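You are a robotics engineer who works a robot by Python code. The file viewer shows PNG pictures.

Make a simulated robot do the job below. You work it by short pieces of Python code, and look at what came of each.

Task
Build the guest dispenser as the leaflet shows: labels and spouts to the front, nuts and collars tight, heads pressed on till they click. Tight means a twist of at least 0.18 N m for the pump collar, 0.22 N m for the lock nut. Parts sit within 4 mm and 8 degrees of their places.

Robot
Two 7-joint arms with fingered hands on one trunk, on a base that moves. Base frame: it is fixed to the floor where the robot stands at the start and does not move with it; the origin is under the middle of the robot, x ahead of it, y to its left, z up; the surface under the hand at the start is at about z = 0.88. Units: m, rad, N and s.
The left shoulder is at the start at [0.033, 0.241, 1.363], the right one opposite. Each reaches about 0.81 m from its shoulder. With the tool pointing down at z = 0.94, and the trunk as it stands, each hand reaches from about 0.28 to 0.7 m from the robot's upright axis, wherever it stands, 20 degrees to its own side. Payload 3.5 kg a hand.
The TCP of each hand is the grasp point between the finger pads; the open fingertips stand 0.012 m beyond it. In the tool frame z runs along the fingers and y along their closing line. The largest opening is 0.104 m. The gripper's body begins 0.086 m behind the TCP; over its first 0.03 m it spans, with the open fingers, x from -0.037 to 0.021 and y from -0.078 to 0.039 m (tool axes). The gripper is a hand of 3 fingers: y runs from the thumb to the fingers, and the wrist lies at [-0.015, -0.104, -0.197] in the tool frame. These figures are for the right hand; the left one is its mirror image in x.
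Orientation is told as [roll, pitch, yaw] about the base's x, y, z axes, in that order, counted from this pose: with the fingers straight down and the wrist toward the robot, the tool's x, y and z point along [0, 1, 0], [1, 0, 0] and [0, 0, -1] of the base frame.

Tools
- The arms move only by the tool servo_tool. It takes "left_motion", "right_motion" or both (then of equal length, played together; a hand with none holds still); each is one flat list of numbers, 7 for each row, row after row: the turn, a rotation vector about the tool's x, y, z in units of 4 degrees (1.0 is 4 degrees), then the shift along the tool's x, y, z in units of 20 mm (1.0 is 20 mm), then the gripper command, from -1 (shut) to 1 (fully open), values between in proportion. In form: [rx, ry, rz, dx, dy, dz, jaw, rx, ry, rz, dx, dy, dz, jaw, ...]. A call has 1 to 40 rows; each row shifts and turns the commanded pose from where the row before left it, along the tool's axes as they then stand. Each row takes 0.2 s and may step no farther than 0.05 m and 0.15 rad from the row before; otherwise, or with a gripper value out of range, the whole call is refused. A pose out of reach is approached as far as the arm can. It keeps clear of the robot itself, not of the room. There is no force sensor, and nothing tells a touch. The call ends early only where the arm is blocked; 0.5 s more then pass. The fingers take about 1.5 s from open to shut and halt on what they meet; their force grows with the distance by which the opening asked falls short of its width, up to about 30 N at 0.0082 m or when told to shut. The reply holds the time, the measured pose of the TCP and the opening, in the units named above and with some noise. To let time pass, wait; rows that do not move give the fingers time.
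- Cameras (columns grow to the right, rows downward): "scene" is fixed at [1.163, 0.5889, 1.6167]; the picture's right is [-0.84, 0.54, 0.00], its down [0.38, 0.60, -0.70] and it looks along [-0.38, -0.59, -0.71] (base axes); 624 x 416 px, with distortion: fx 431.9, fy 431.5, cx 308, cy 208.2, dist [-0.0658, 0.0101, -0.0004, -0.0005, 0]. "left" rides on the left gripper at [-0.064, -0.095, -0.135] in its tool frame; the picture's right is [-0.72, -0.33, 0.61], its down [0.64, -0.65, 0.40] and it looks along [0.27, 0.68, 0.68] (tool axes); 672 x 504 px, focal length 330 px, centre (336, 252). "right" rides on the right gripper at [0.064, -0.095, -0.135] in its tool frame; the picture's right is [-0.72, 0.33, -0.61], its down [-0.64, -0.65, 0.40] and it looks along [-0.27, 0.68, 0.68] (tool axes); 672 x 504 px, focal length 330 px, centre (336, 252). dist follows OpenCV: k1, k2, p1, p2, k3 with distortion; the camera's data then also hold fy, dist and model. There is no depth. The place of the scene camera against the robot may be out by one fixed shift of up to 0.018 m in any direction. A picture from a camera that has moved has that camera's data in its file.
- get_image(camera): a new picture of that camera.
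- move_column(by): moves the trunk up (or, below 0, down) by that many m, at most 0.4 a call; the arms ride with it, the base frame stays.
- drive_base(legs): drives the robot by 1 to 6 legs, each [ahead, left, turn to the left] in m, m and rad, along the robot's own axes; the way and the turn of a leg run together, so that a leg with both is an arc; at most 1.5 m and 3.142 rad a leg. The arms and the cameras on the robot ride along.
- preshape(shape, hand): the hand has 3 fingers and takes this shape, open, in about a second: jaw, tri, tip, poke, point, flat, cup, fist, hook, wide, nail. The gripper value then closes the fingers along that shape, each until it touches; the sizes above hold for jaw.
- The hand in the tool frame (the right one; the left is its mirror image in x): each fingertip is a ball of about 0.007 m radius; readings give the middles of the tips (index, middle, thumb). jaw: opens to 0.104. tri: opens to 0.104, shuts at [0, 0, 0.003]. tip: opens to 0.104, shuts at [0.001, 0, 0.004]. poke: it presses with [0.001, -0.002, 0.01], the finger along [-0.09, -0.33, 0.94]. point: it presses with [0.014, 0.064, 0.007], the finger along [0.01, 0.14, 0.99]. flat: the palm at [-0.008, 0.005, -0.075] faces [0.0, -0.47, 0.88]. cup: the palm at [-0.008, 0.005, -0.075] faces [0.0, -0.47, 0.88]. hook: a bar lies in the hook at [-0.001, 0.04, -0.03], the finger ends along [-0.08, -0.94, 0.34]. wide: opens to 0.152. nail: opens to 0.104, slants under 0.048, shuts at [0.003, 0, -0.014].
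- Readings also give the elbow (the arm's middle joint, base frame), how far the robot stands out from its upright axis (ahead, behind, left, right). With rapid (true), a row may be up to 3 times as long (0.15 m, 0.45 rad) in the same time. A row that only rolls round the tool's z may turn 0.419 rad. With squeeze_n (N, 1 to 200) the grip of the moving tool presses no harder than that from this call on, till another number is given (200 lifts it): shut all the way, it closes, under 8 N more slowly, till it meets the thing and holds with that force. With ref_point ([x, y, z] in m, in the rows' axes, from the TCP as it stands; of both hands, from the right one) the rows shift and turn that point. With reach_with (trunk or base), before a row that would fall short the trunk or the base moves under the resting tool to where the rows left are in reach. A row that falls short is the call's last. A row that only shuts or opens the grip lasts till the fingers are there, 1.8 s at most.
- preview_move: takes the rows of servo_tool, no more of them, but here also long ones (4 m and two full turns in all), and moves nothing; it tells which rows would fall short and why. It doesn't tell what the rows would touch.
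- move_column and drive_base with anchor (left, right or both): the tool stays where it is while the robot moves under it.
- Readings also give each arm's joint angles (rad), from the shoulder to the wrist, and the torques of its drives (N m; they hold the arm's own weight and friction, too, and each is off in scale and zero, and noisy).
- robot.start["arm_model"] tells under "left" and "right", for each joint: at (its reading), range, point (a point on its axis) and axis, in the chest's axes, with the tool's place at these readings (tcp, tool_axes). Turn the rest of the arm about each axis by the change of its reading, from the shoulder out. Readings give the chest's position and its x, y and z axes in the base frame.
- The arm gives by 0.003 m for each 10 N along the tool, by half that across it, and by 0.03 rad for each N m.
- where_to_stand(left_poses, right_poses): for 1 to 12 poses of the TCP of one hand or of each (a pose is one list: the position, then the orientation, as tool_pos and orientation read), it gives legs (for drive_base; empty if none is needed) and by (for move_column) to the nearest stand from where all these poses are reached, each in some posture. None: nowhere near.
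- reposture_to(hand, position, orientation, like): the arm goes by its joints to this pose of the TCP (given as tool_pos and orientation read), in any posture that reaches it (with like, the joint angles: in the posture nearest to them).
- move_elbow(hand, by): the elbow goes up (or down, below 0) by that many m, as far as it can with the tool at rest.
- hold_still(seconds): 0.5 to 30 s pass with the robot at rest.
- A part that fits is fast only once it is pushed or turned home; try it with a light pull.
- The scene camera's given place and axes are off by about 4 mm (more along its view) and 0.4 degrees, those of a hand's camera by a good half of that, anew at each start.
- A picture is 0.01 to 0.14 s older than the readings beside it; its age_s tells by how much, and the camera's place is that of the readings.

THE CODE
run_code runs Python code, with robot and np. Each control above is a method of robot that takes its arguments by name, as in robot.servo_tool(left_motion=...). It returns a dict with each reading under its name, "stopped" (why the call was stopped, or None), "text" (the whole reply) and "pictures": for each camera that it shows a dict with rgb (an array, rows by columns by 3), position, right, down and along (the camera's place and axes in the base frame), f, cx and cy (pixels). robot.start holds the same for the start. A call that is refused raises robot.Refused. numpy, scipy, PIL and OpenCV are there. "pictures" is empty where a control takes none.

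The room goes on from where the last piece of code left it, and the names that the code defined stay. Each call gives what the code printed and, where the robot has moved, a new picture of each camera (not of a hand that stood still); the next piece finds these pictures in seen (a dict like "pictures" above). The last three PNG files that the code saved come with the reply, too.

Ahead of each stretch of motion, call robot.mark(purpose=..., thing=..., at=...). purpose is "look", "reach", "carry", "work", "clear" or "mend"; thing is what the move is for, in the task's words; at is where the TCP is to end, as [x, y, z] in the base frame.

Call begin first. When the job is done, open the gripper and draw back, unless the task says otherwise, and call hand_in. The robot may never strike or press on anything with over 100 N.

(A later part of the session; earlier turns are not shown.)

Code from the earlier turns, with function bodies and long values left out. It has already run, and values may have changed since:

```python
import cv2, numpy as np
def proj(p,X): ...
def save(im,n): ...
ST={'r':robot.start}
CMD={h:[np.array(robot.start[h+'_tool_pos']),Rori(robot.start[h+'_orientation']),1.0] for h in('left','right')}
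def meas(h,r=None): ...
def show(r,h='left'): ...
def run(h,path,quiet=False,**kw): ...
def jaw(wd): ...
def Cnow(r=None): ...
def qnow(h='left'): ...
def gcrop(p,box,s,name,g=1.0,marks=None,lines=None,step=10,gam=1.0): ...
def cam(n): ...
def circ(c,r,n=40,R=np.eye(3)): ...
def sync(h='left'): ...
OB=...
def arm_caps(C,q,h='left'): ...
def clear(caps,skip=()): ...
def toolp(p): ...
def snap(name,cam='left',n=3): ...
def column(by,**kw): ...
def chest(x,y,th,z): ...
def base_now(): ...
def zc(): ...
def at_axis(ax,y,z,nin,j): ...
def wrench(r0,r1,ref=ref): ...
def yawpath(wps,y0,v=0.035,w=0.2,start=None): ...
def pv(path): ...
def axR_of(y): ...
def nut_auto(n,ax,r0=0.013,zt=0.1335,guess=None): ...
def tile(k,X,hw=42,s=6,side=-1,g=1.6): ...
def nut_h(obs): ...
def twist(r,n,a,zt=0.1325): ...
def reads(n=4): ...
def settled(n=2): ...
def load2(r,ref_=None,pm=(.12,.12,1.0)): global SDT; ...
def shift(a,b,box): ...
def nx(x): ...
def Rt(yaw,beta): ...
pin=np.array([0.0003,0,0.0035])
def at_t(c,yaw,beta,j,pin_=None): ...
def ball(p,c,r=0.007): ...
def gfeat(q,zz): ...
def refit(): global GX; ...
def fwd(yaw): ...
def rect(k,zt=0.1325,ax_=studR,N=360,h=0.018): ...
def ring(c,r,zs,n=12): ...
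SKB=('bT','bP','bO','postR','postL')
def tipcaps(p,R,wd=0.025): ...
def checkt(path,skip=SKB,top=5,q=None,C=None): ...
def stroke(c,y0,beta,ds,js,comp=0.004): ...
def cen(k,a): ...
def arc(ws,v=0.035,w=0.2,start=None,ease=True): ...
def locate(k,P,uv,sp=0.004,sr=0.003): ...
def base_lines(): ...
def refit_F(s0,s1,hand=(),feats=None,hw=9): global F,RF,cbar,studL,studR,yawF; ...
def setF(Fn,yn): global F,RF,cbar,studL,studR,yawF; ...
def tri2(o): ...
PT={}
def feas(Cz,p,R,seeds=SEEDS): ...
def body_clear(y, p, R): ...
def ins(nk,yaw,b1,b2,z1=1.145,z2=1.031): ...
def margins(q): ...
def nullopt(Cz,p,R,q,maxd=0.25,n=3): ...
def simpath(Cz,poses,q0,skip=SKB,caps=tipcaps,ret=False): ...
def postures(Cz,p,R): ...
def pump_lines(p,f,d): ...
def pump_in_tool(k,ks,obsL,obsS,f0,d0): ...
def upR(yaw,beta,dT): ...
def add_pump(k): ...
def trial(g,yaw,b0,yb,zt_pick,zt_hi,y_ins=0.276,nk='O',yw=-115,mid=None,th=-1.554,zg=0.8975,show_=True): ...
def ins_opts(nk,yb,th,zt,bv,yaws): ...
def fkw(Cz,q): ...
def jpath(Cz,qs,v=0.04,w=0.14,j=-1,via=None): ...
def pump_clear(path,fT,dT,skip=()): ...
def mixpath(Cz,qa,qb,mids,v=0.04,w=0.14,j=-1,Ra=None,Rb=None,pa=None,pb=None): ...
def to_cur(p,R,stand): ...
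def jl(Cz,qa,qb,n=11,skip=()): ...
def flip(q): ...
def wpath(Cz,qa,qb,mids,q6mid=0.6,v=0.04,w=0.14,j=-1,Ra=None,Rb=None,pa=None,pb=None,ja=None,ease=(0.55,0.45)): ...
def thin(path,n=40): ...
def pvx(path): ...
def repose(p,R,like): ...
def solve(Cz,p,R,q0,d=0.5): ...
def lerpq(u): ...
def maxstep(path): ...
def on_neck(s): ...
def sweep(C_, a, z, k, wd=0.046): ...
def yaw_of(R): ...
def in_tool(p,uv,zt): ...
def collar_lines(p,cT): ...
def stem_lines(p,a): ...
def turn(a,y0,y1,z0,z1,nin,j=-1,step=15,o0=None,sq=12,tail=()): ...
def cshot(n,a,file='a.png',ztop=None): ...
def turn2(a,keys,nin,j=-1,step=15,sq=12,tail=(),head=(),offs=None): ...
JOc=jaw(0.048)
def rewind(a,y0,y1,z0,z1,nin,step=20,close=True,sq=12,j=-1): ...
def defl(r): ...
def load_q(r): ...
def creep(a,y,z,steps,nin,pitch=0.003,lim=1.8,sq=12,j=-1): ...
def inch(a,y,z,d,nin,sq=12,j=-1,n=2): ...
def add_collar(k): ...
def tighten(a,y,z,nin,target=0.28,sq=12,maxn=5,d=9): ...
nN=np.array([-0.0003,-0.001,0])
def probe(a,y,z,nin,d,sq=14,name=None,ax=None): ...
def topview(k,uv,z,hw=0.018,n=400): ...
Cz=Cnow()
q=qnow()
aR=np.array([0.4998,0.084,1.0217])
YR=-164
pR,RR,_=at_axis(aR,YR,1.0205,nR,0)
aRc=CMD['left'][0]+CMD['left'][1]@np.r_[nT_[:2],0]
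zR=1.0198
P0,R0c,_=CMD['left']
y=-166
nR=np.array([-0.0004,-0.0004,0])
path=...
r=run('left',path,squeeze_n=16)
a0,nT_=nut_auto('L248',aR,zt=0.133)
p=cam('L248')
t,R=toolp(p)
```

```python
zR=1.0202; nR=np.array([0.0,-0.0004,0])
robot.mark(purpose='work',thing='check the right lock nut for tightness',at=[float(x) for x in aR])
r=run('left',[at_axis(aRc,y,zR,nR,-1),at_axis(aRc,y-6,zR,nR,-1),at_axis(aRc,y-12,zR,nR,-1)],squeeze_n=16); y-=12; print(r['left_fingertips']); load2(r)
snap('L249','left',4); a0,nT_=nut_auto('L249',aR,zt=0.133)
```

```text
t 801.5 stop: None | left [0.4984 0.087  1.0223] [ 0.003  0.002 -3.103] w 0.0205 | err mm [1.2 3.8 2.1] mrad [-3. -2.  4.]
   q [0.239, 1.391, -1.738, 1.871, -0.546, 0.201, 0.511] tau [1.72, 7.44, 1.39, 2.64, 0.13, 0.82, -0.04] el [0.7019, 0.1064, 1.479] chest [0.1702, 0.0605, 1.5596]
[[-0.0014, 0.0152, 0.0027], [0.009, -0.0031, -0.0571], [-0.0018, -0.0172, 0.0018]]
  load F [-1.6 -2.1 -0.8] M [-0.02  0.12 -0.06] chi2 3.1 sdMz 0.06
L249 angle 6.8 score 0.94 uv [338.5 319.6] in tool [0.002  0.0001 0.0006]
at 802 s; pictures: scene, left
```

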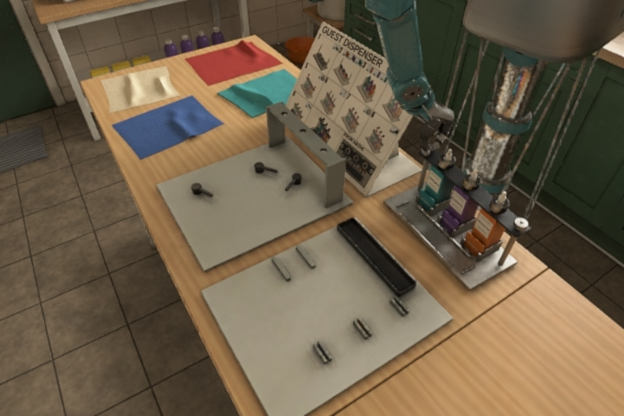

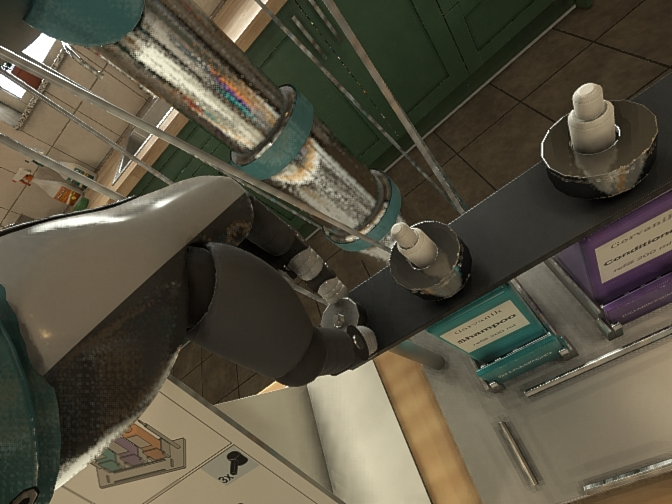

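```python
P0,R0c,_=CMD['left']
robot.mark(purpose='mend',thing='regrip the right lock nut',at=[float(x) for x in aR])
y=-168; zR=1.0198; nR=np.array([-0.0019,-0.0004,0])
path=[(P0,R0c,jaw(0.036)),at_axis(aRc,-173,zR,nR,jaw(0.036)),at_axis(aRc,y,zR,nR,jaw(0.033))]
r=run('left',path,squeeze_n=30); print(r['left_fingertips']); load2(r); rZ=r
snap('L250','left',4); a0,nT_=nut_auto('L250',aR,zt=0.133); p=cam('L250'); t,R=toolp(p); print(t,t+R@nT_)
```

```text
t 803.5 stop: None | left [0.4976 0.0834 1.0212] [ 0.004  0.    -2.931] w 0.0298 | err mm [0.  2.1 1.4] mrad [-4. -1.  1.]
   q [-0.101, 1.395, -1.405, 1.866, -0.141, 0.178, 0.197] tau [-0.35, 9.17, 0.44, 2.17, 0.03, 0.73, 0.05] el [0.6998, 0.1243, 1.4777] chest [0.1701, 0.06, 1.5596]
[[-0.0009, 0.0216, 0.0043], [0.008, -0.004, -0.0482], [-0.0009, -0.0216, 0.0024]]
  load F [-0.   0.2  1.2] M [-0.04 -0.12 -0.02] chi2 3.5 sdMz 0.07
L250 angle 6.3 score 0.51 uv [341.6 316. ] in tool [-0.0007  0.0003  0.0001]
[0.4984 0.083  1.0218] [0.4979 0.0836 1.0217]
at 803 s; pictures: scene, left
```

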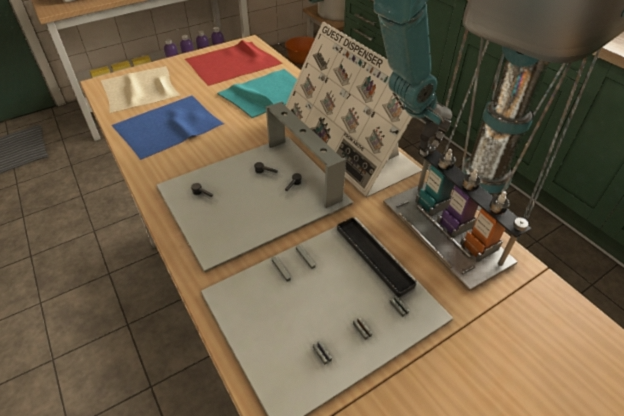

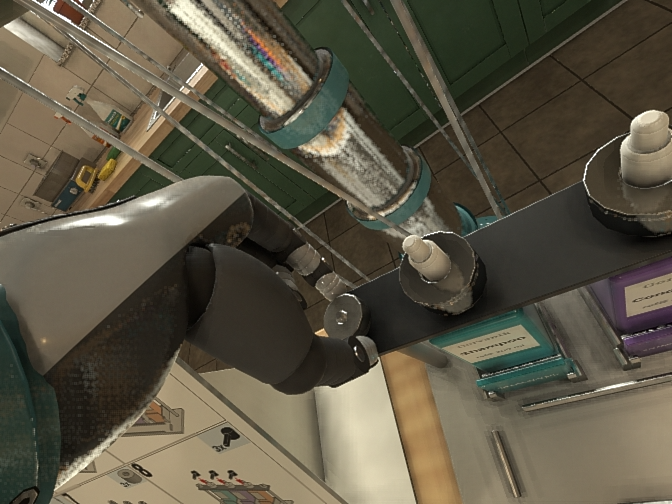

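```python
robot.mark(purpose='work',thing='check the right lock nut for tightness',at=[float(x) for x in aR])
r=run('left',[at_axis(aRc,y,zR,nR,-1)],squeeze_n=30); print(r['left_fingertips'],r['left_joint torques'])
y,Fw,Mw=probe(aRc,y,zR,nR,13,sq=30,name='L251',ax=aR); show(ST['r']); wrench(rZ,ST['r'])
p=cam('L251'); gcrop(p,(295,270,395,370),9,'a.png',step=5)
```

```text
t 804.8 stop: None | left [0.4984 0.0904 1.0203] [-0.001  0.    -2.935] w 0.0174 | err mm [0.8 9.1 0.5] mrad [ 1.  0. -3.]
   q [-0.11, 1.395, -1.407, 1.862, -0.141, 0.18, 0.194] tau [5.96, 9.17, 5.27, 2.66, 0.13, 0.66, -0.16] el [0.6991, 0.1287, 1.4785] chest [0.1718, 0.0619, 1.5601]
[[-0.0027, 0.0143, 0.0026], [0.008, -0.0023, -0.0529], [-0.0014, -0.014, 0.0016]] [5.96, 9.17, 5.27, 2.66, 0.13, 0.66, -0.16]
yaw -181 [[-1.8, 14.0, 3.6], [-6.1, -13.5, 2.4]] q7 -0.22 lag 2   load F [-0.3 -7.9  0.7] M [-0.08  0.04  0.05] chi2 2.0 sdMz 0.06
L251 angle 8.2 score 1.1 uv [334.7 321.7] in tool [ 0.0038 -0.0006 -0.0011]
t 806.2 stop: None | left [0.4991 0.0887 1.0198] [-0.006 -0.001  3.126] w 0.0168 | err mm [2.  7.4 0. ] mrad [6. 1. 2.]
   q [0.354, 1.377, -1.852, 1.866, -0.679, 0.216, 0.627] tau [5.21, 7.4, 4.54, 2.47, 0.19, -0.31, -0.22] el [0.7, 0.0979, 1.4767] chest [0.1719, 0.0619, 1.5601]
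  F [-1.1 -8.8 -1.4] M [0.03 0.03 0.02] sd Mz 0.1 dq7 -0.27
at 806 s; pictures: scene, left, a.png
```

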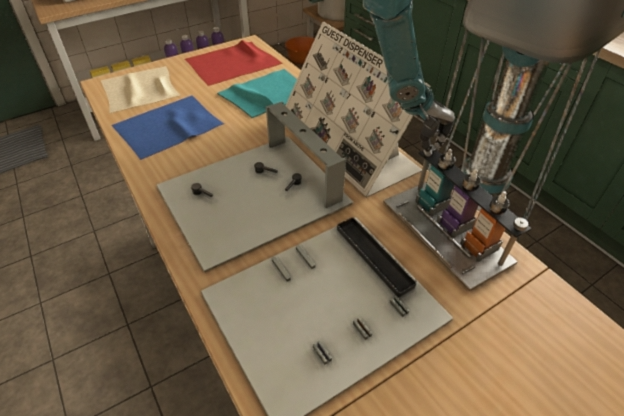

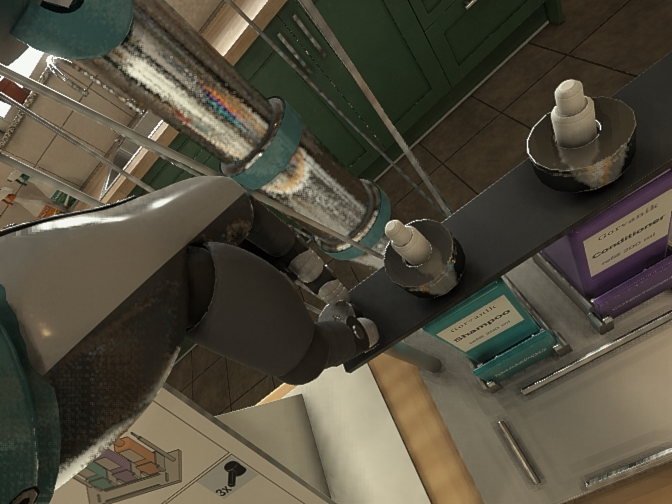

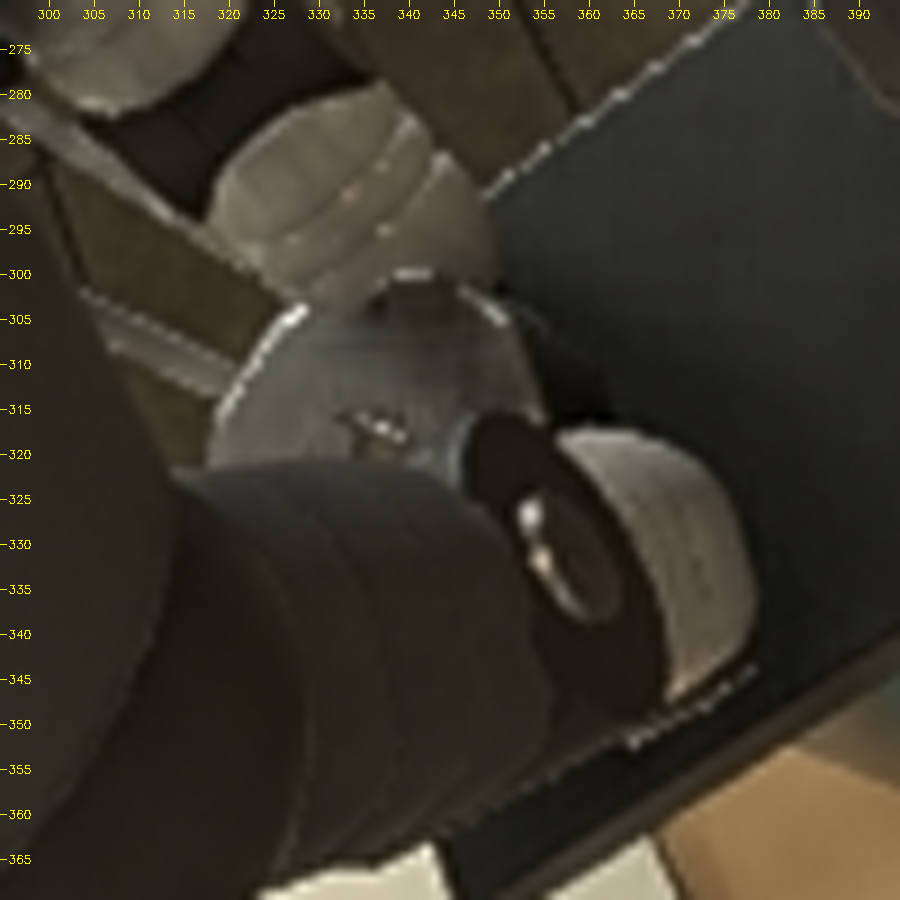

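```python
print(clear(tipcaps(*at_axis(aR,-210,1.021,nR,0)[:2],0.036),SKB+('bar',))[:3])
P0,R0c,_=CMD['left']
robot.mark(purpose='mend',thing='regrip the right lock nut on its flats',at=[float(x) for x in aR])
y=-186; zR=1.0198; nR=np.array([-0.0010,-0.0004,0])
path=[(P0,R0c,jaw(0.038)),at_axis(aRc,-184,zR,nR,jaw(0.036)),at_axis(aRc,y,zR,nR,jaw(0.033))]
r=run('left',path,squeeze_n=30); print(r['left_fingertips']); load2(r); rZ=r
snap('L252','left',4); a0,nT_=nut_auto('L252',aR,zt=0.133); p=cam('L252'); t,R=toolp(p); print(t,t+R@nT_)
gcrop(p,(295,270,395,370),9,'a.png',step=5)
```

```text
[(0.016, 'palm2', 'leaflet'), (0.019, 'body', 'leaflet'), (0.025, 'idx2', 'cT')]
t 808.2 stop: None | left [0.4978 0.0842 1.0207] [ 0.002 -0.001  3.035] w 0.0324 | err mm [0.7 2.  0.9] mrad [-2.  1. -2.]
   q [0.473, 1.365, -1.953, 1.868, -0.852, 0.246, 0.747] tau [1.36, 7.41, 0.36, 1.81, 0.16, 0.6, 0.13] el [0.7041, 0.0926, 1.4759] chest [0.1706, 0.0605, 1.5587]
[[0.0005, 0.0232, 0.0046], [0.0091, -0.0038, -0.0466], [-0.0007, -0.0237, 0.0029]]
  load F [-0.5 -0.  -1.8] M [0.07 0.02 0.02] chi2 2.5 sdMz 0.05
L252 angle 7.9 score 0.58 uv [340.2 315.4] in tool [-0.0007  0.0004 -0.0011]
[0.4989 0.0844 1.0206] [0.4986 0.0851 1.0217]
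at 808 s; pictures: scene, left, a.png
```

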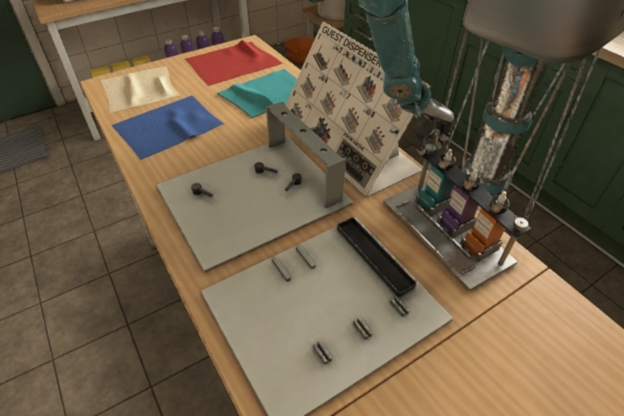

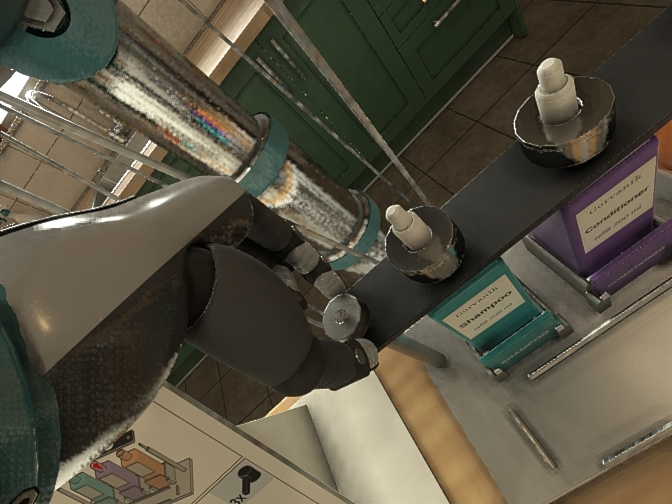

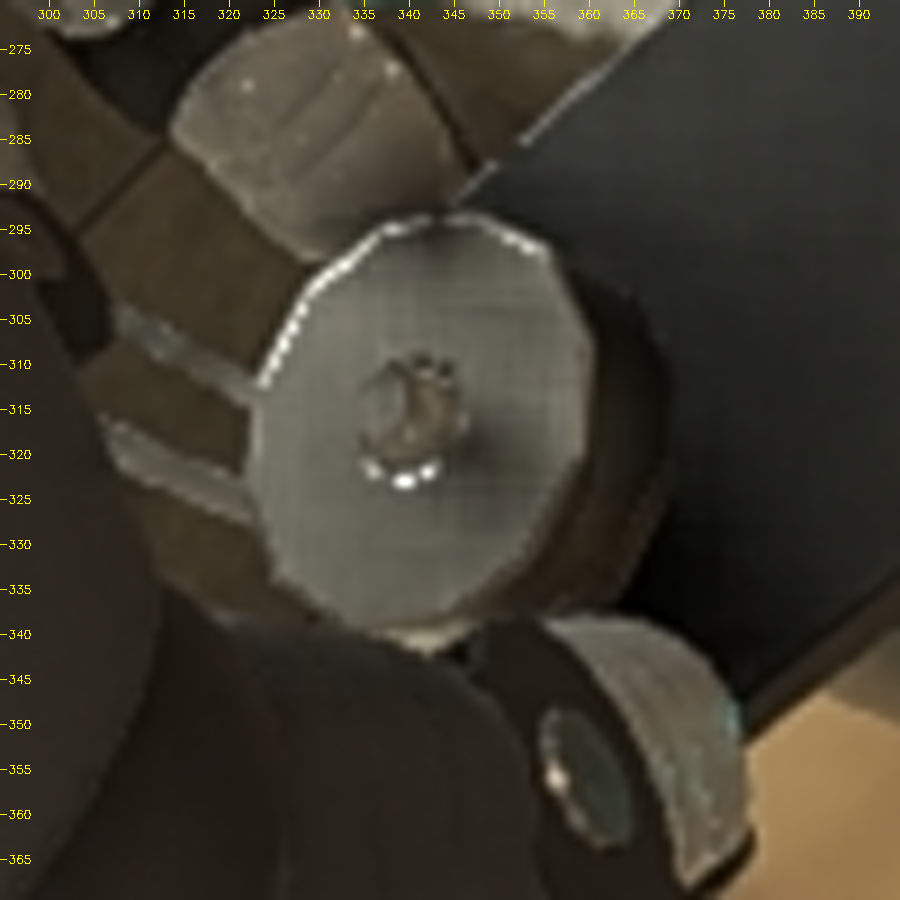

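```python
robot.mark(purpose='work',thing='check the right lock nut for tightness',at=[float(x) for x in aR])
r=run('left',[at_axis(aRc,y,zR,nR,-1)],squeeze_n=30); print(r['left_fingertips'],r['left_joint torques']); Fw,Mw,_=load2(r)
if np.linalg.norm(Fw[:2])<5:
    y,Fw,Mw=probe(aRc,y,zR,nR,12,sq=30,name='L253',ax=aR); show(ST['r']); wrench(rZ,ST['r'])
else: snap('L253','left',4); nut_auto('L253',aR,zt=0.133)
p=cam('L253'); gcrop(p,(295,270,395,370),9,'a.png',step=5)
```

```text
t 809.5 stop: None | left [0.4979 0.0845 1.0205] [ 0.002 -0.001  3.035] w 0.0216 | err mm [0.8 2.3 0.7] mrad [-2.  1. -2.]
   q [0.473, 1.363, -1.953, 1.868, -0.85, 0.246, 0.747] tau [1.83, 8.07, 0.44, 2.32, 0.17, 0.64, 0.12] el [0.7041, 0.0926, 1.4759] chest [0.1708, 0.0605, 1.5587]
[[-0.0002, 0.0168, 0.0038], [0.0095, -0.0039, -0.0514], [0.0007, -0.0181, 0.0026]] [1.83, 8.07, 0.44, 2.32, 0.17, 0.64, 0.12]
  load F [ 0.1 -0.2  1.9] M [-0.03 -0.09  0.05] chi2 8.7 sdMz 0.05
yaw -198 [[-0.2, 15.7, 3.2], [-1.7, -16.9, 3.4]] q7 0.15 lag 6   load F [-2.5  2.1  0.4] M [ 0.05 -0.1  -0.09] chi2 2.6 sdMz 0.05
L253 angle 7.2 score 0.95 uv [340.9 315.3] in tool [-0.001   0.0002 -0.001 ]
t 811.0 stop: None | left [0.4987 0.0829 1.0197] [0.005 0.001 2.833] w 0.0208 | err mm [ 1.8  0.5 -0.1] mrad [-5.  1.  6.]
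   q [0.648, 1.325, -2.101, 1.88, -1.176, 0.325, 0.958] tau [0.6, 6.05, -0.58, 3.21, 0.28, 1.19, 0.15] el [0.702, 0.0736, 1.4707] chest [0.1711, 0.0601, 1.5587]
  F [-3.1  1.6  0.2] M [ 0.03  0.   -0.08] sd Mz 0.09 dq7 0.02
at 811 s; pictures: scene, left, a.png
```

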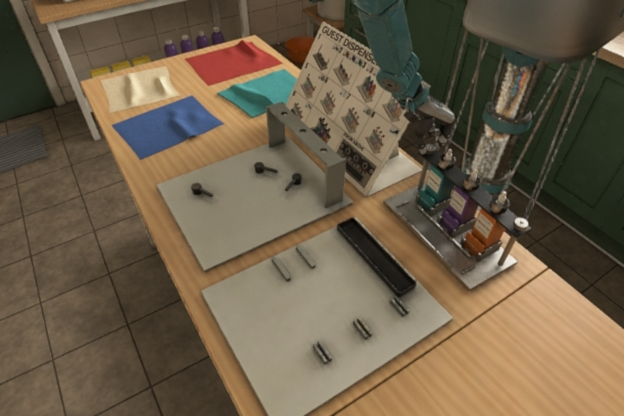

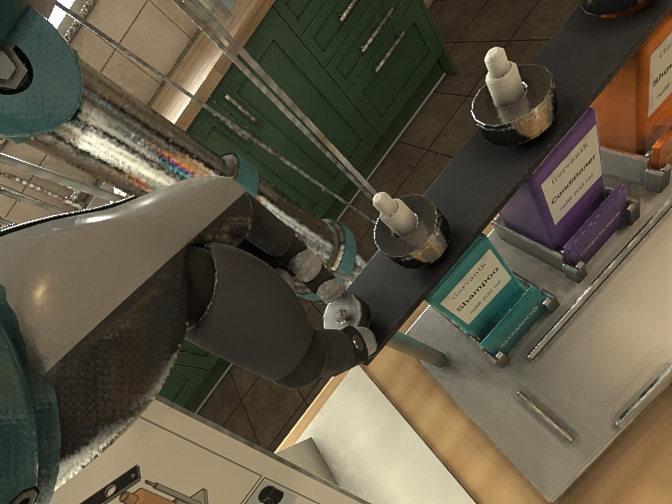

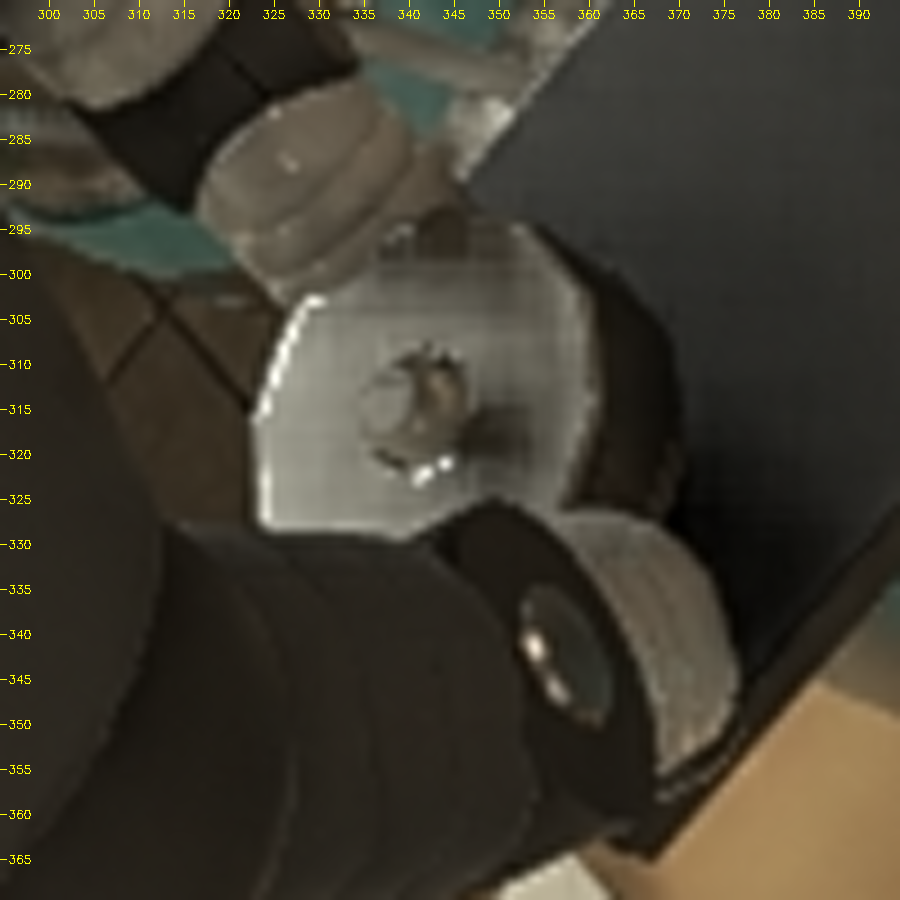

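```python
y,Fw,Mw=probe(aRc,y,zR,nR,7,sq=200,name='L254',ax=aR); show(ST['r']); wrench(rZ,ST['r'])
p=cam('L254'); gcrop(p,(295,270,395,370),9,'a.png',step=5)
```

```text
yaw -205 [[-1.5, 15.6, 2.9], [-3.5, -15.5, 3.5]] q7 -0.07 lag 9   load F [-0.9  2.1  1.6] M [-0.18  0.3  -0.08] chi2 16.9 sdMz 0.04
L254 angle 7.7 score 0.9 uv [340.7 314.9] in tool [-0.0013 -0.     -0.0016]
t 812.5 stop: None | left [0.4991 0.0829 1.02  ] [0.006 0.004 2.714] w 0.0187 | err mm [2.3 0.4 0.2] mrad [-7. -1.  9.]
   q [0.702, 1.304, -2.138, 1.887, -1.314, 0.384, 1.023] tau [0.57, 6.36, -0.14, 2.96, 0.35, 1.02, -0.07] el [0.6998, 0.0673, 1.4718] chest [0.1709, 0.0602, 1.5587]
  F [-2.4  1.   0.4] M [ 0.01  0.02 -0.25] sd Mz 0.09 dq7 -0.2
at 812 s; pictures: scene, left, a.png
```

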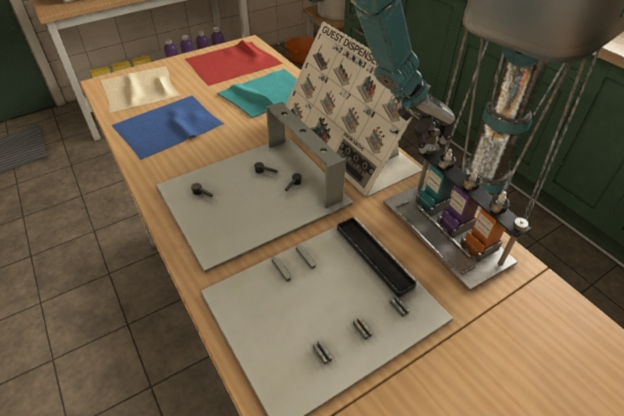

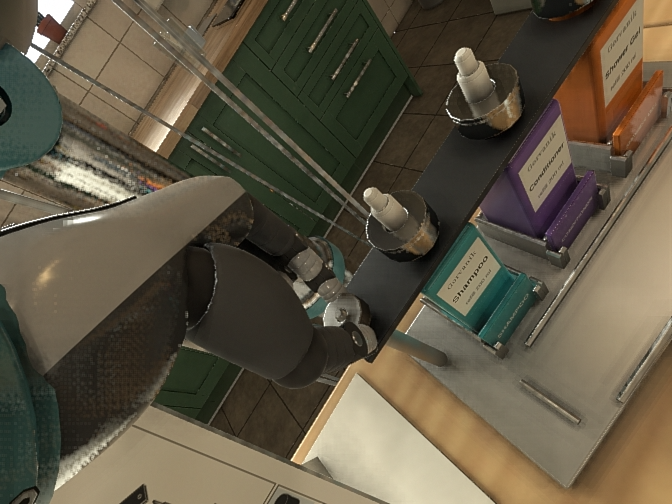

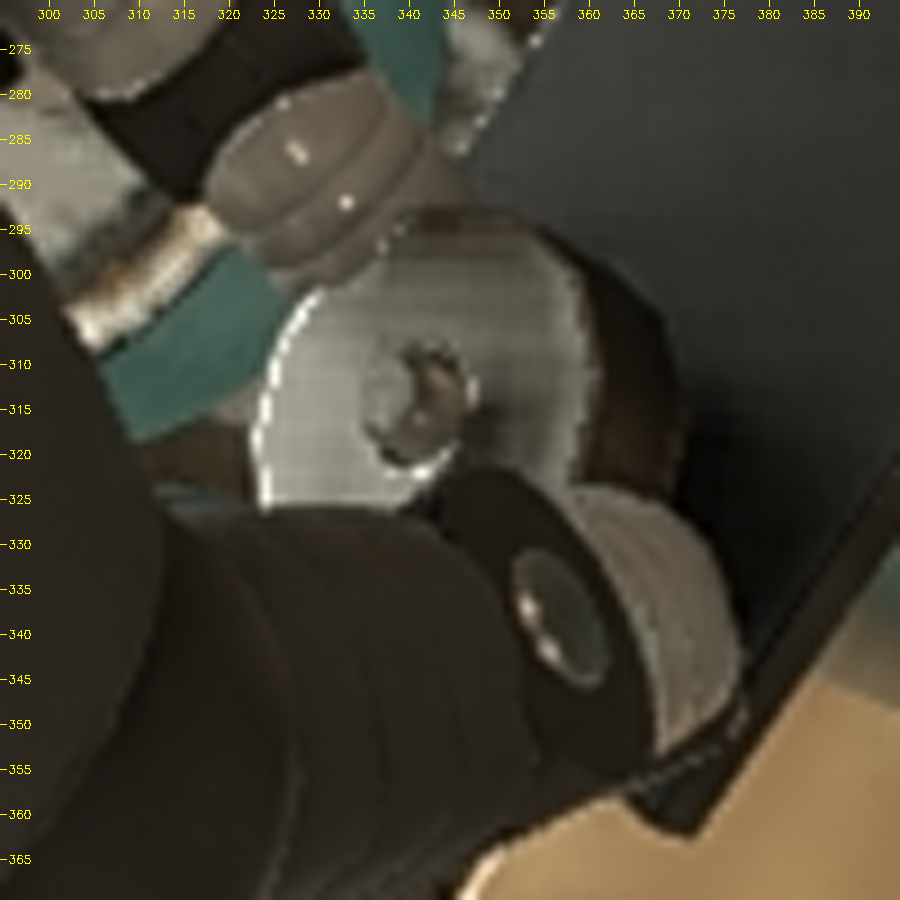

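```python
print(clear(tipcaps(*at_axis(aR,y-6,1.02,nR,0)[:2],0.04)+arm_caps(Cnow(),qnow()),SKB+('bar',))[:3])
y,Fw,Mw=probe(aRc,y,zR,nR,6,sq=200,name='L255',ax=aR); show(ST['r']); wrench(rZ,ST['r']); rN=ST['r']
```

```text
[(0.017, 'palm2', 'leaflet'), (0.019, 'body', 'leaflet'), (0.024, 'idx2', 'cT')]
yaw -211 [[0.2, 14.1, 3.5], [-3.6, -16.9, 2.3]] q7 -0.08 lag 12   load F [-1.7  2.8 -0.1] M [ 0.    0.11 -0.27] chi2 1.3 sdMz 0.04
L255 angle 6.0 score 1.0 uv [340.9 315.5] in tool [-0.0013 -0.0004 -0.0017]
t 813.7 stop: None | left [0.4987 0.083  1.0199] [-0.003  0.002  2.613] w 0.0184 | err mm [2.  0.5 0.1] mrad [ 2. -3. 12.]
   q [0.738, 1.279, -2.159, 1.895, -1.426, 0.443, 1.082] tau [0.7, 5.53, -0.69, 2.98, 0.28, 1.2, -0.08] el [0.6996, 0.0594, 1.4695] chest [0.1702, 0.0584, 1.559]
  F [-3.1  1.8 -0.7] M [ 0.08 -0.   -0.35] sd Mz 0.09 dq7 -0.21
at 814 s; pictures: scene, left
```

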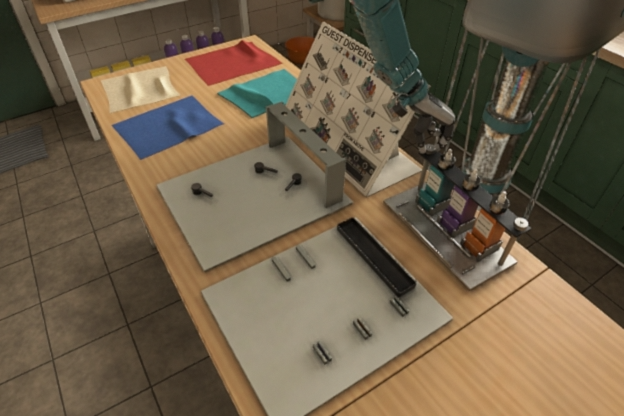

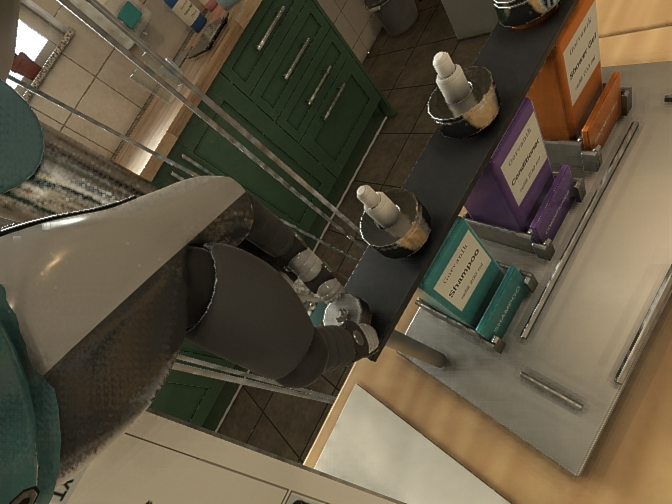

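```python
print({k:PT[k] for k in('h1','h1s','h2','h2s','h3','h3s')})
def head_lines(c,ang,r=0.0115,L=0.052,h=0.0177):
    d=np.array([np.cos(np.radians(ang)),np.sin(np.radians(ang)),0]); c=np.array(c)
    return [circ(c,r),circ(c-[0,0,h],r),(np.array([c,c+d*L]),(255,0,0))]
A={k:np.degrees(np.arctan2(*(PT[k+'s']-PT[k])[[1,0]])) for k in('h1','h2','h3')}; print(A)
ims=[]
for k,h in(('L215','h1'),('L201','h1'),('L215','h2'),('L188','h2'),('L186','h3'),('L234','h3')):
    pp=cam(k); d=np.array([np.cos(np.radians(A[h])),np.sin(np.radians(A[h])),0]); u=proj(pp,PT[h]+d*0.018-[0,0,0.004]); x0,y0_=int(np.clip(u[0]-65,0,542)),int(np.clip(u[1]-65,0,374))
    ims.append(gcrop(pp,(x0,y0_,x0+130,y0_+130),3.6,None,g=1.8,gam=0.8,lines=head_lines(PT[h],A[h])))
save(np.vstack([np.hstack(ims[:3]),np.hstack(ims[3:])]),'a.png')
gcrop(cam('L183'),(485,170,560,300),7,'b.png',g=1.3)
gcrop(cam('L203'),(420,80,660,240),4.5,'c.png',g=1.4)
```

```text
{'h1': array([ 0.7403, -0.1115,  0.9052]), 'h1s': array([ 0.7858, -0.0836,  0.9066]), 'h2': array([ 0.7989, -0.2029,  0.9052]), 'h2s': array([ 0.7711, -0.158 ,  0.904 ]), 'h3': array([ 0.9692, -0.2137,  0.9056]), 'h3s': array([ 0.9487, -0.1681,  0.9036])}
{'h1': np.float64(31.525795357703103), 'h2': np.float64(121.78139495105462), 'h3': np.float64(114.21372635667076)}
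at 814 s; pictures: a.png, b.png, c.png
```

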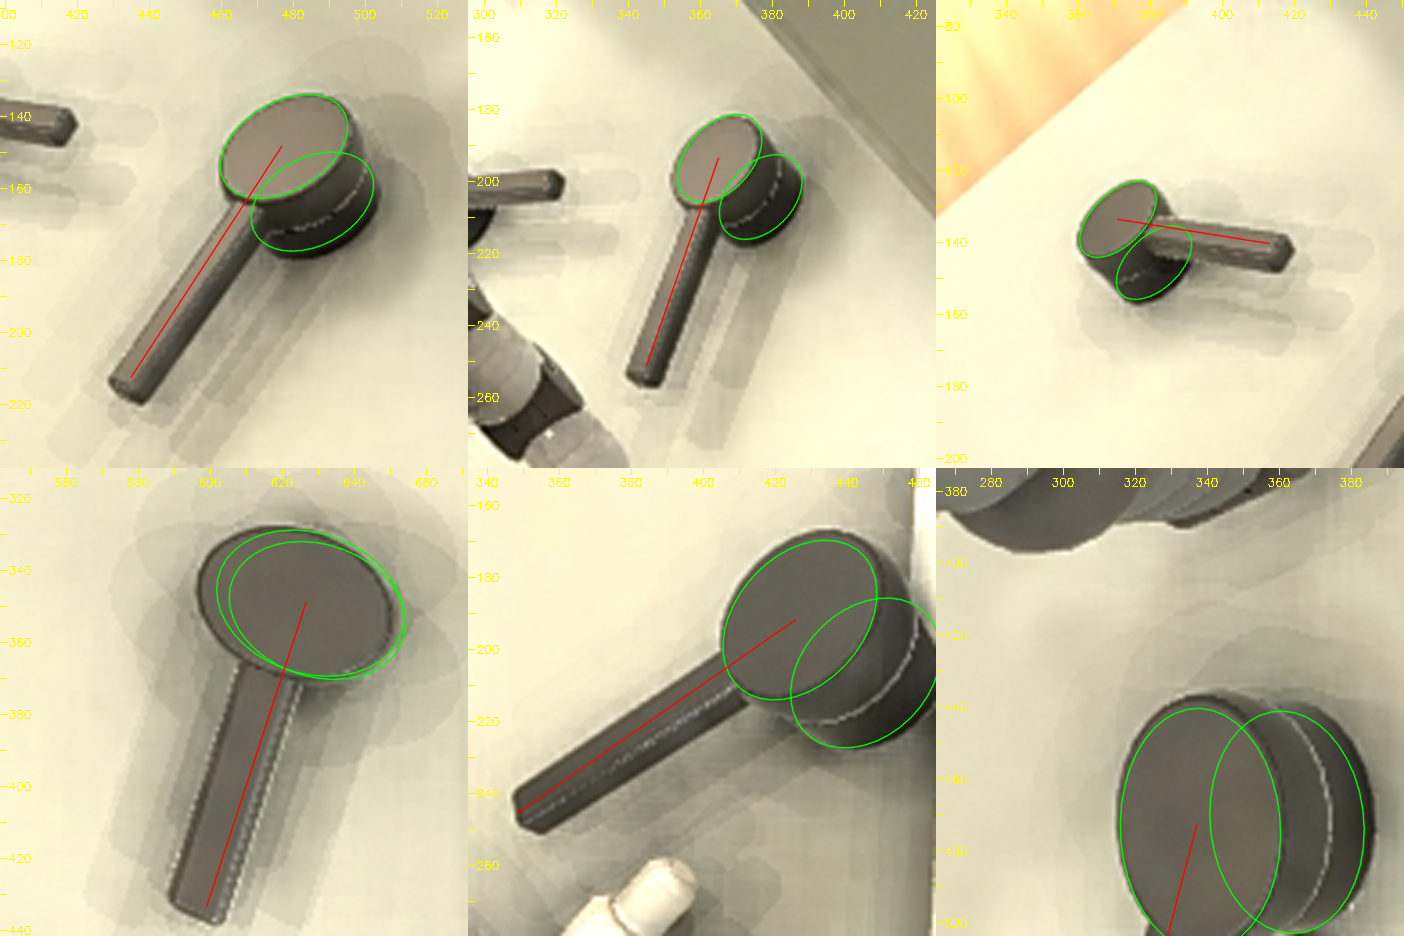

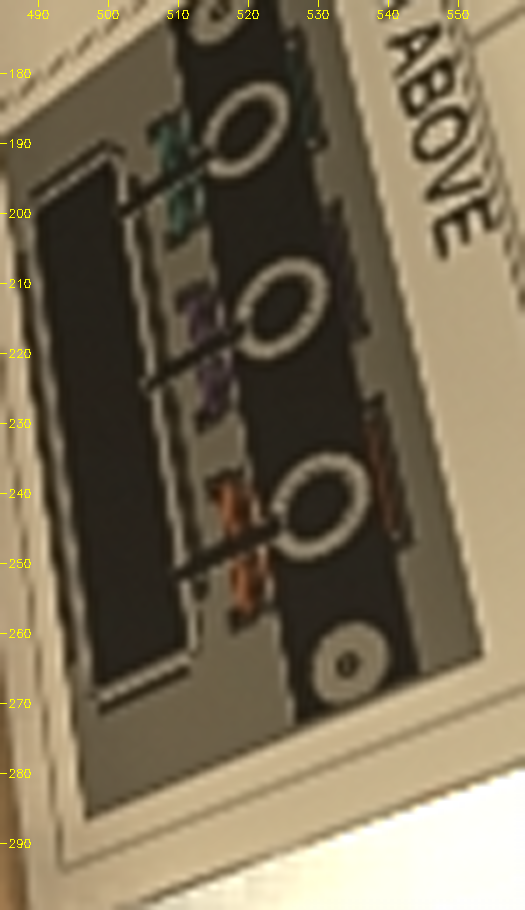

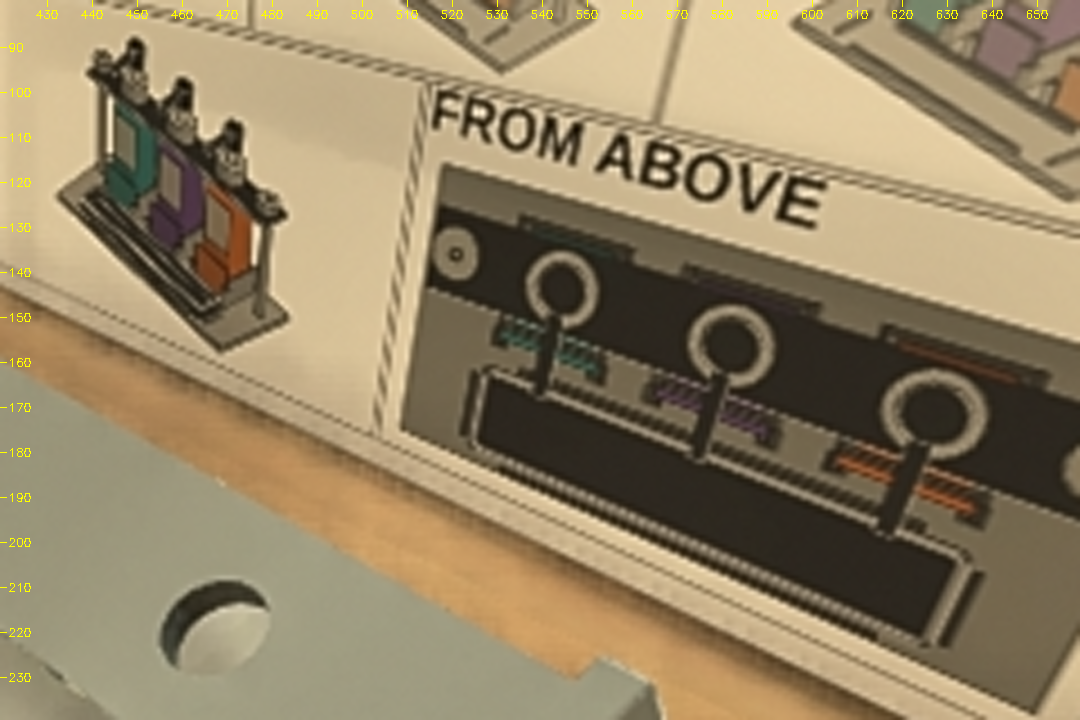

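```python
OB['beam2']=(OB['beam'][0]-[0,0,0.006],0.004)
Cz=Cnow(); q=qnow(); P0,R0c,_=CMD['left']; b0=base_now(); print(b0)
h2=np.array([0.7985,-0.2025,0.906]); YH=-125; ZH=1.35
ph2_,Rh2,_=at_axis(h2,YH,0.9025,nN,0); C_=chest(*b0,ZH)
print([(np.round(qq,2),clear(tipcaps(ph2_,Rh2,0.04)+arm_caps(C_,qq))[:2]) for qq in postures(C_,ph2_,Rh2)])
T0=ph2_+[0,0,0.05+zc()-ZH]; JH=jaw(0.04)
path=[(P0,R0c,JH)]+yawpath([(P0+[0.001,0.002,0.025],y+3,JH),(P0+[0.02,0.006,0.065],y+10,JH),((0.66,0.05,1.14),-165,JH),(T0,YH,JH)],y,v=0.04,w=0.13,start=(P0,R0c,JH))
print(len(path),maxstep(path),simpath(Cz,path[2:],q,SKB+('bar',)),pv(path))
```

```text
[ 0.1714  0.0607 -1.415 ]
[(array([ 0.19,  1.03, -0.14,  0.85,  1.82, -1.18, -1.59]), [(0.036, 'palm', 'beam2'), (0.038, 'palm', 'beam')]), (array([ 0.53,  1.25, -1.04,  0.85, -0.65,  0.96,  1.38]), [(0.036, 'palm', 'beam2'), (0.038, 'palm', 'beam')])]
17 (np.float64(0.04669742004410267), np.float64(0.12633539921995676)) ((0.32, 4, 0), 'step 0.34', (0.039, 'palm2', 'leaflet', 0), array([ 0.56,  1.35, -1.04,  0.97, -0.71,  0.98,  1.51])) every row is in reach
at 814 s; pictures: scene
```

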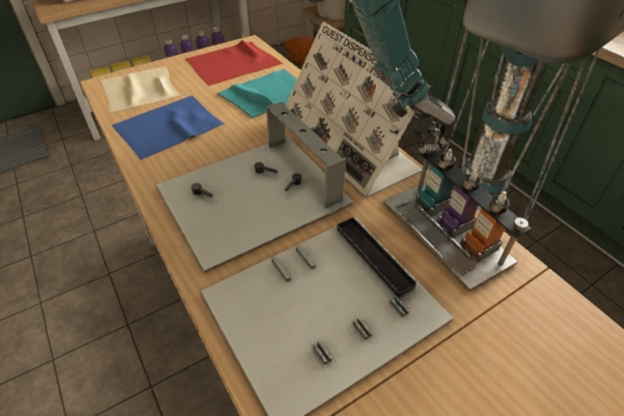

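```python
import inspect
print(len(path)); 
for r in path[:3]+path[-2:]: print(np.round(r[0],4), round(yaw_of(r[1]),1), r[2])
print(ph2_, T0, ZH, YH)
```

```text
17
[0.4967 0.0825 1.0198] 149.0 -0.23076923076923073
[0.4974 0.0841 1.0401] 151.4 -0.23076923076923073
[0.5099 0.088  1.0764] 156.9 -0.23076923076923073
[ 0.7927 -0.1825  1.1614] -126.8 -0.23076923076923073
[ 0.7982 -0.2035  1.1615] -125.0 -0.23076923076923073
[ 0.7982 -0.2035  0.9025] [ 0.7982 -0.2035  1.1615] 1.35 -125
at 814 s; pictures: none, as the robot has not moved
```

```python
print(pv(path), maxstep(path) if 'maxstep' in globals() else '')
robot.mark(purpose='reach',thing='head',at=[float(x) for x in ph2_])
r=run('left',path,squeeze_n=12)
if not r['stopped']:
    column(ZH-zc()); sync()
    print(zc(), meas('left')[0], yaw_of(meas('left')[1]))
    p=snap('L256'); s=snap('S106','scene')
    p=cam('L256')
    c2=np.array([0.7985,-0.2025,0.906])
    print(proj(p,c2))
    u,v=proj(p,c2).astype(int)
    gcrop(p,(max(u-100,0),max(v-80,0),u+100,v+80),5,'a.png',lines=head_lines(c2,122))
```

```text
every row is in reach (np.float64(0.04669742004410267), np.float64(0.12633539921995676))
t 818.5 stop: None | left [ 0.7996 -0.2011  1.1655] [-0.002 -0.005 -2.183] w 0.0423 | err mm [1.4 2.4 4. ] mrad [-3.  5. -1.]
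   q [1.145, 1.367, -1.855, 0.967, -0.382, 0.922, 1.37] tau [6.22, 5.61, 4.25, -1.31, 0.5, 0.22, 0.04] el [0.7081, 0.0444, 1.514] chest [0.171, 0.0603, 1.5588]
t 821.6 stop: None | left [ 0.7991 -0.2009  0.9554] [ 0.    -0.005 -2.183] w 0.0423 | err mm [0.9 2.6 2.7] mrad [-4.  3. -1.]
   q [0.703, 1.412, -1.257, 1.033, -0.567, 0.929, 1.445] tau [6.11, 9.85, 4.25, -1.22, 0.56, 0.29, 0.05] el [0.7108, 0.0544, 1.297] chest [0.1724, 0.0455, 1.3508]
   chest axes [[0.1507, -0.9877, -0.041], [0.9886, 0.1508, 0.0], [0.0062, -0.0405, 0.9992]] right [-0.1147, -0.4476, 1.1843]
1.3508 [ 0.7991 -0.2009  0.9554] -125.0766866770587
[385.8132 336.5215]
at 822 s; pictures: scene, right, left, a.png
```

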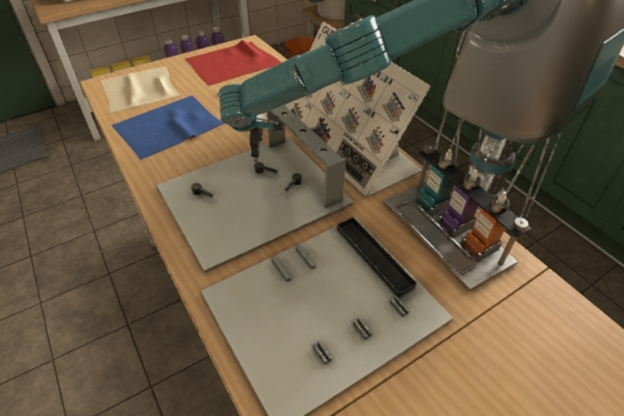

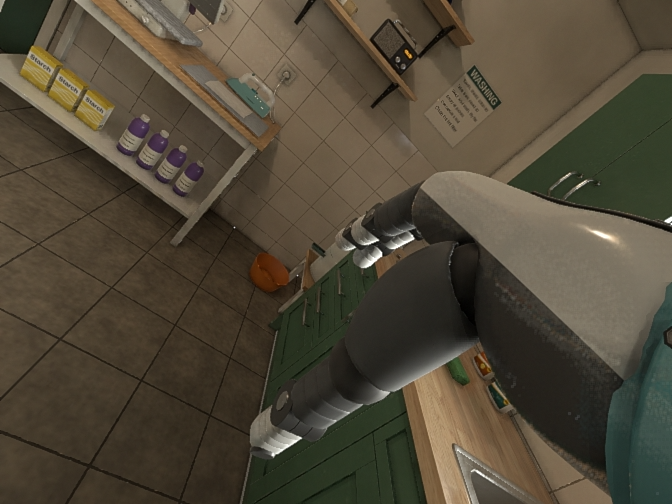

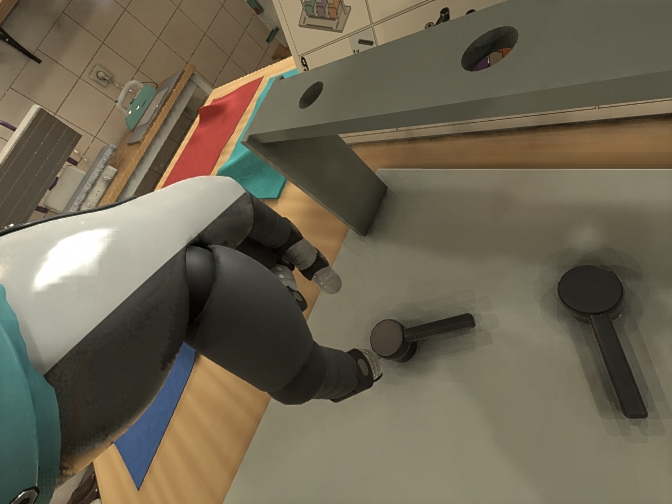

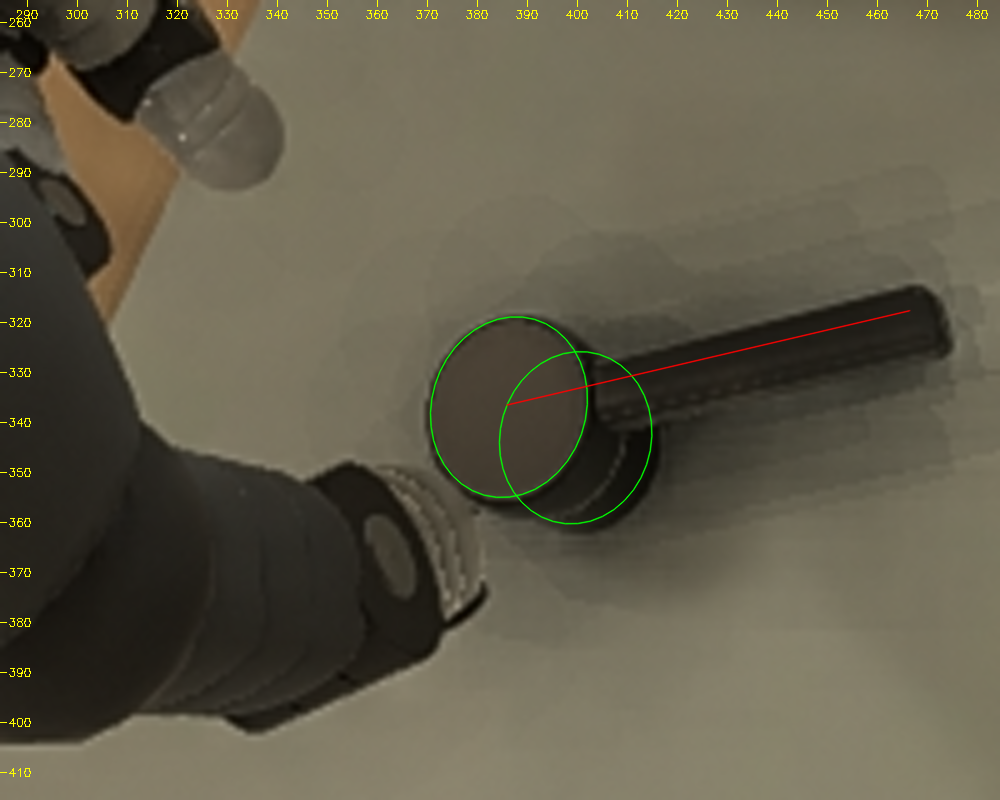

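```python
p=cam('L256')
gcrop(p,(355,300,485,380),8,'a.png',g=2.2,gam=0.8)
c1=np.array([0.7403,-0.1115,0.906])
gcrop(p,(540,250,670,430),5,'b.png',g=2.6,gam=0.8,lines=head_lines(c1,31.5,r=0.012))
print(pin, ST['r']['left_fingertips'])
print(ST['r']['text'])
```

```text
[0.0003 0.     0.0035] [[-0.0003, 0.0272, 0.004], [0.0091, -0.004, -0.0466], [-0.0004, -0.0285, 0.0029]]
time_s: 821.6
left_tool_pos: [0.7991, -0.2009, 0.9554]
left_orientation: [0.0, -0.005, -2.183]
left_grip_width: 0.0423
left_shape: tip
left_fingertips: [[-0.0003, 0.0272, 0.004], [0.0091, -0.004, -0.0466], [-0.0004, -0.0285, 0.0029]]
left_joint angles: [0.703, 1.412, -1.257, 1.033, -0.567, 0.929, 1.445]
left_joint torques: [6.11, 9.85, 4.25, -1.22, 0.56, 0.29, 0.05]
left_elbow: [0.7108, 0.0544, 1.297]
right_tool_pos: [-0.1147, -0.4476, 1.1843]
right_orientation: [-0.004, -0.421, -1.667]
right_grip_width: 0.1038
right_shape: jaw
right_fingertips: [[0.0051, 0.0595, 0.0032], [-0.0114, 0.0593, 0.0041], [0.0005, -0.0586, 0.0019]]
right_joint angles: [0.291, 0.433, 0.178, 2.382, 0.211, -1.62, 0.307]
right_joint torques: [7.96, 4.05, 1.21, 2.6, -0.16, 0.93, -0.03]
right_elbow: [-0.177, -0.1242, 1.0959]
trunk travel left (down, up): [-0.445, 0.309]
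robot x, y, heading: [0.1714, 0.0607, -1.415]
stands out: [0.527, 0.24, 0.725, 0.438]
chest position: [0.1724, 0.0455, 1.3508]
chest axes: [[0.1507, -0.9877, -0.041], [0.9886, 0.1508, 0.0], [0.0062, -0.0405, 0.9992]]
at 822 s; pictures: a.png, b.png
```

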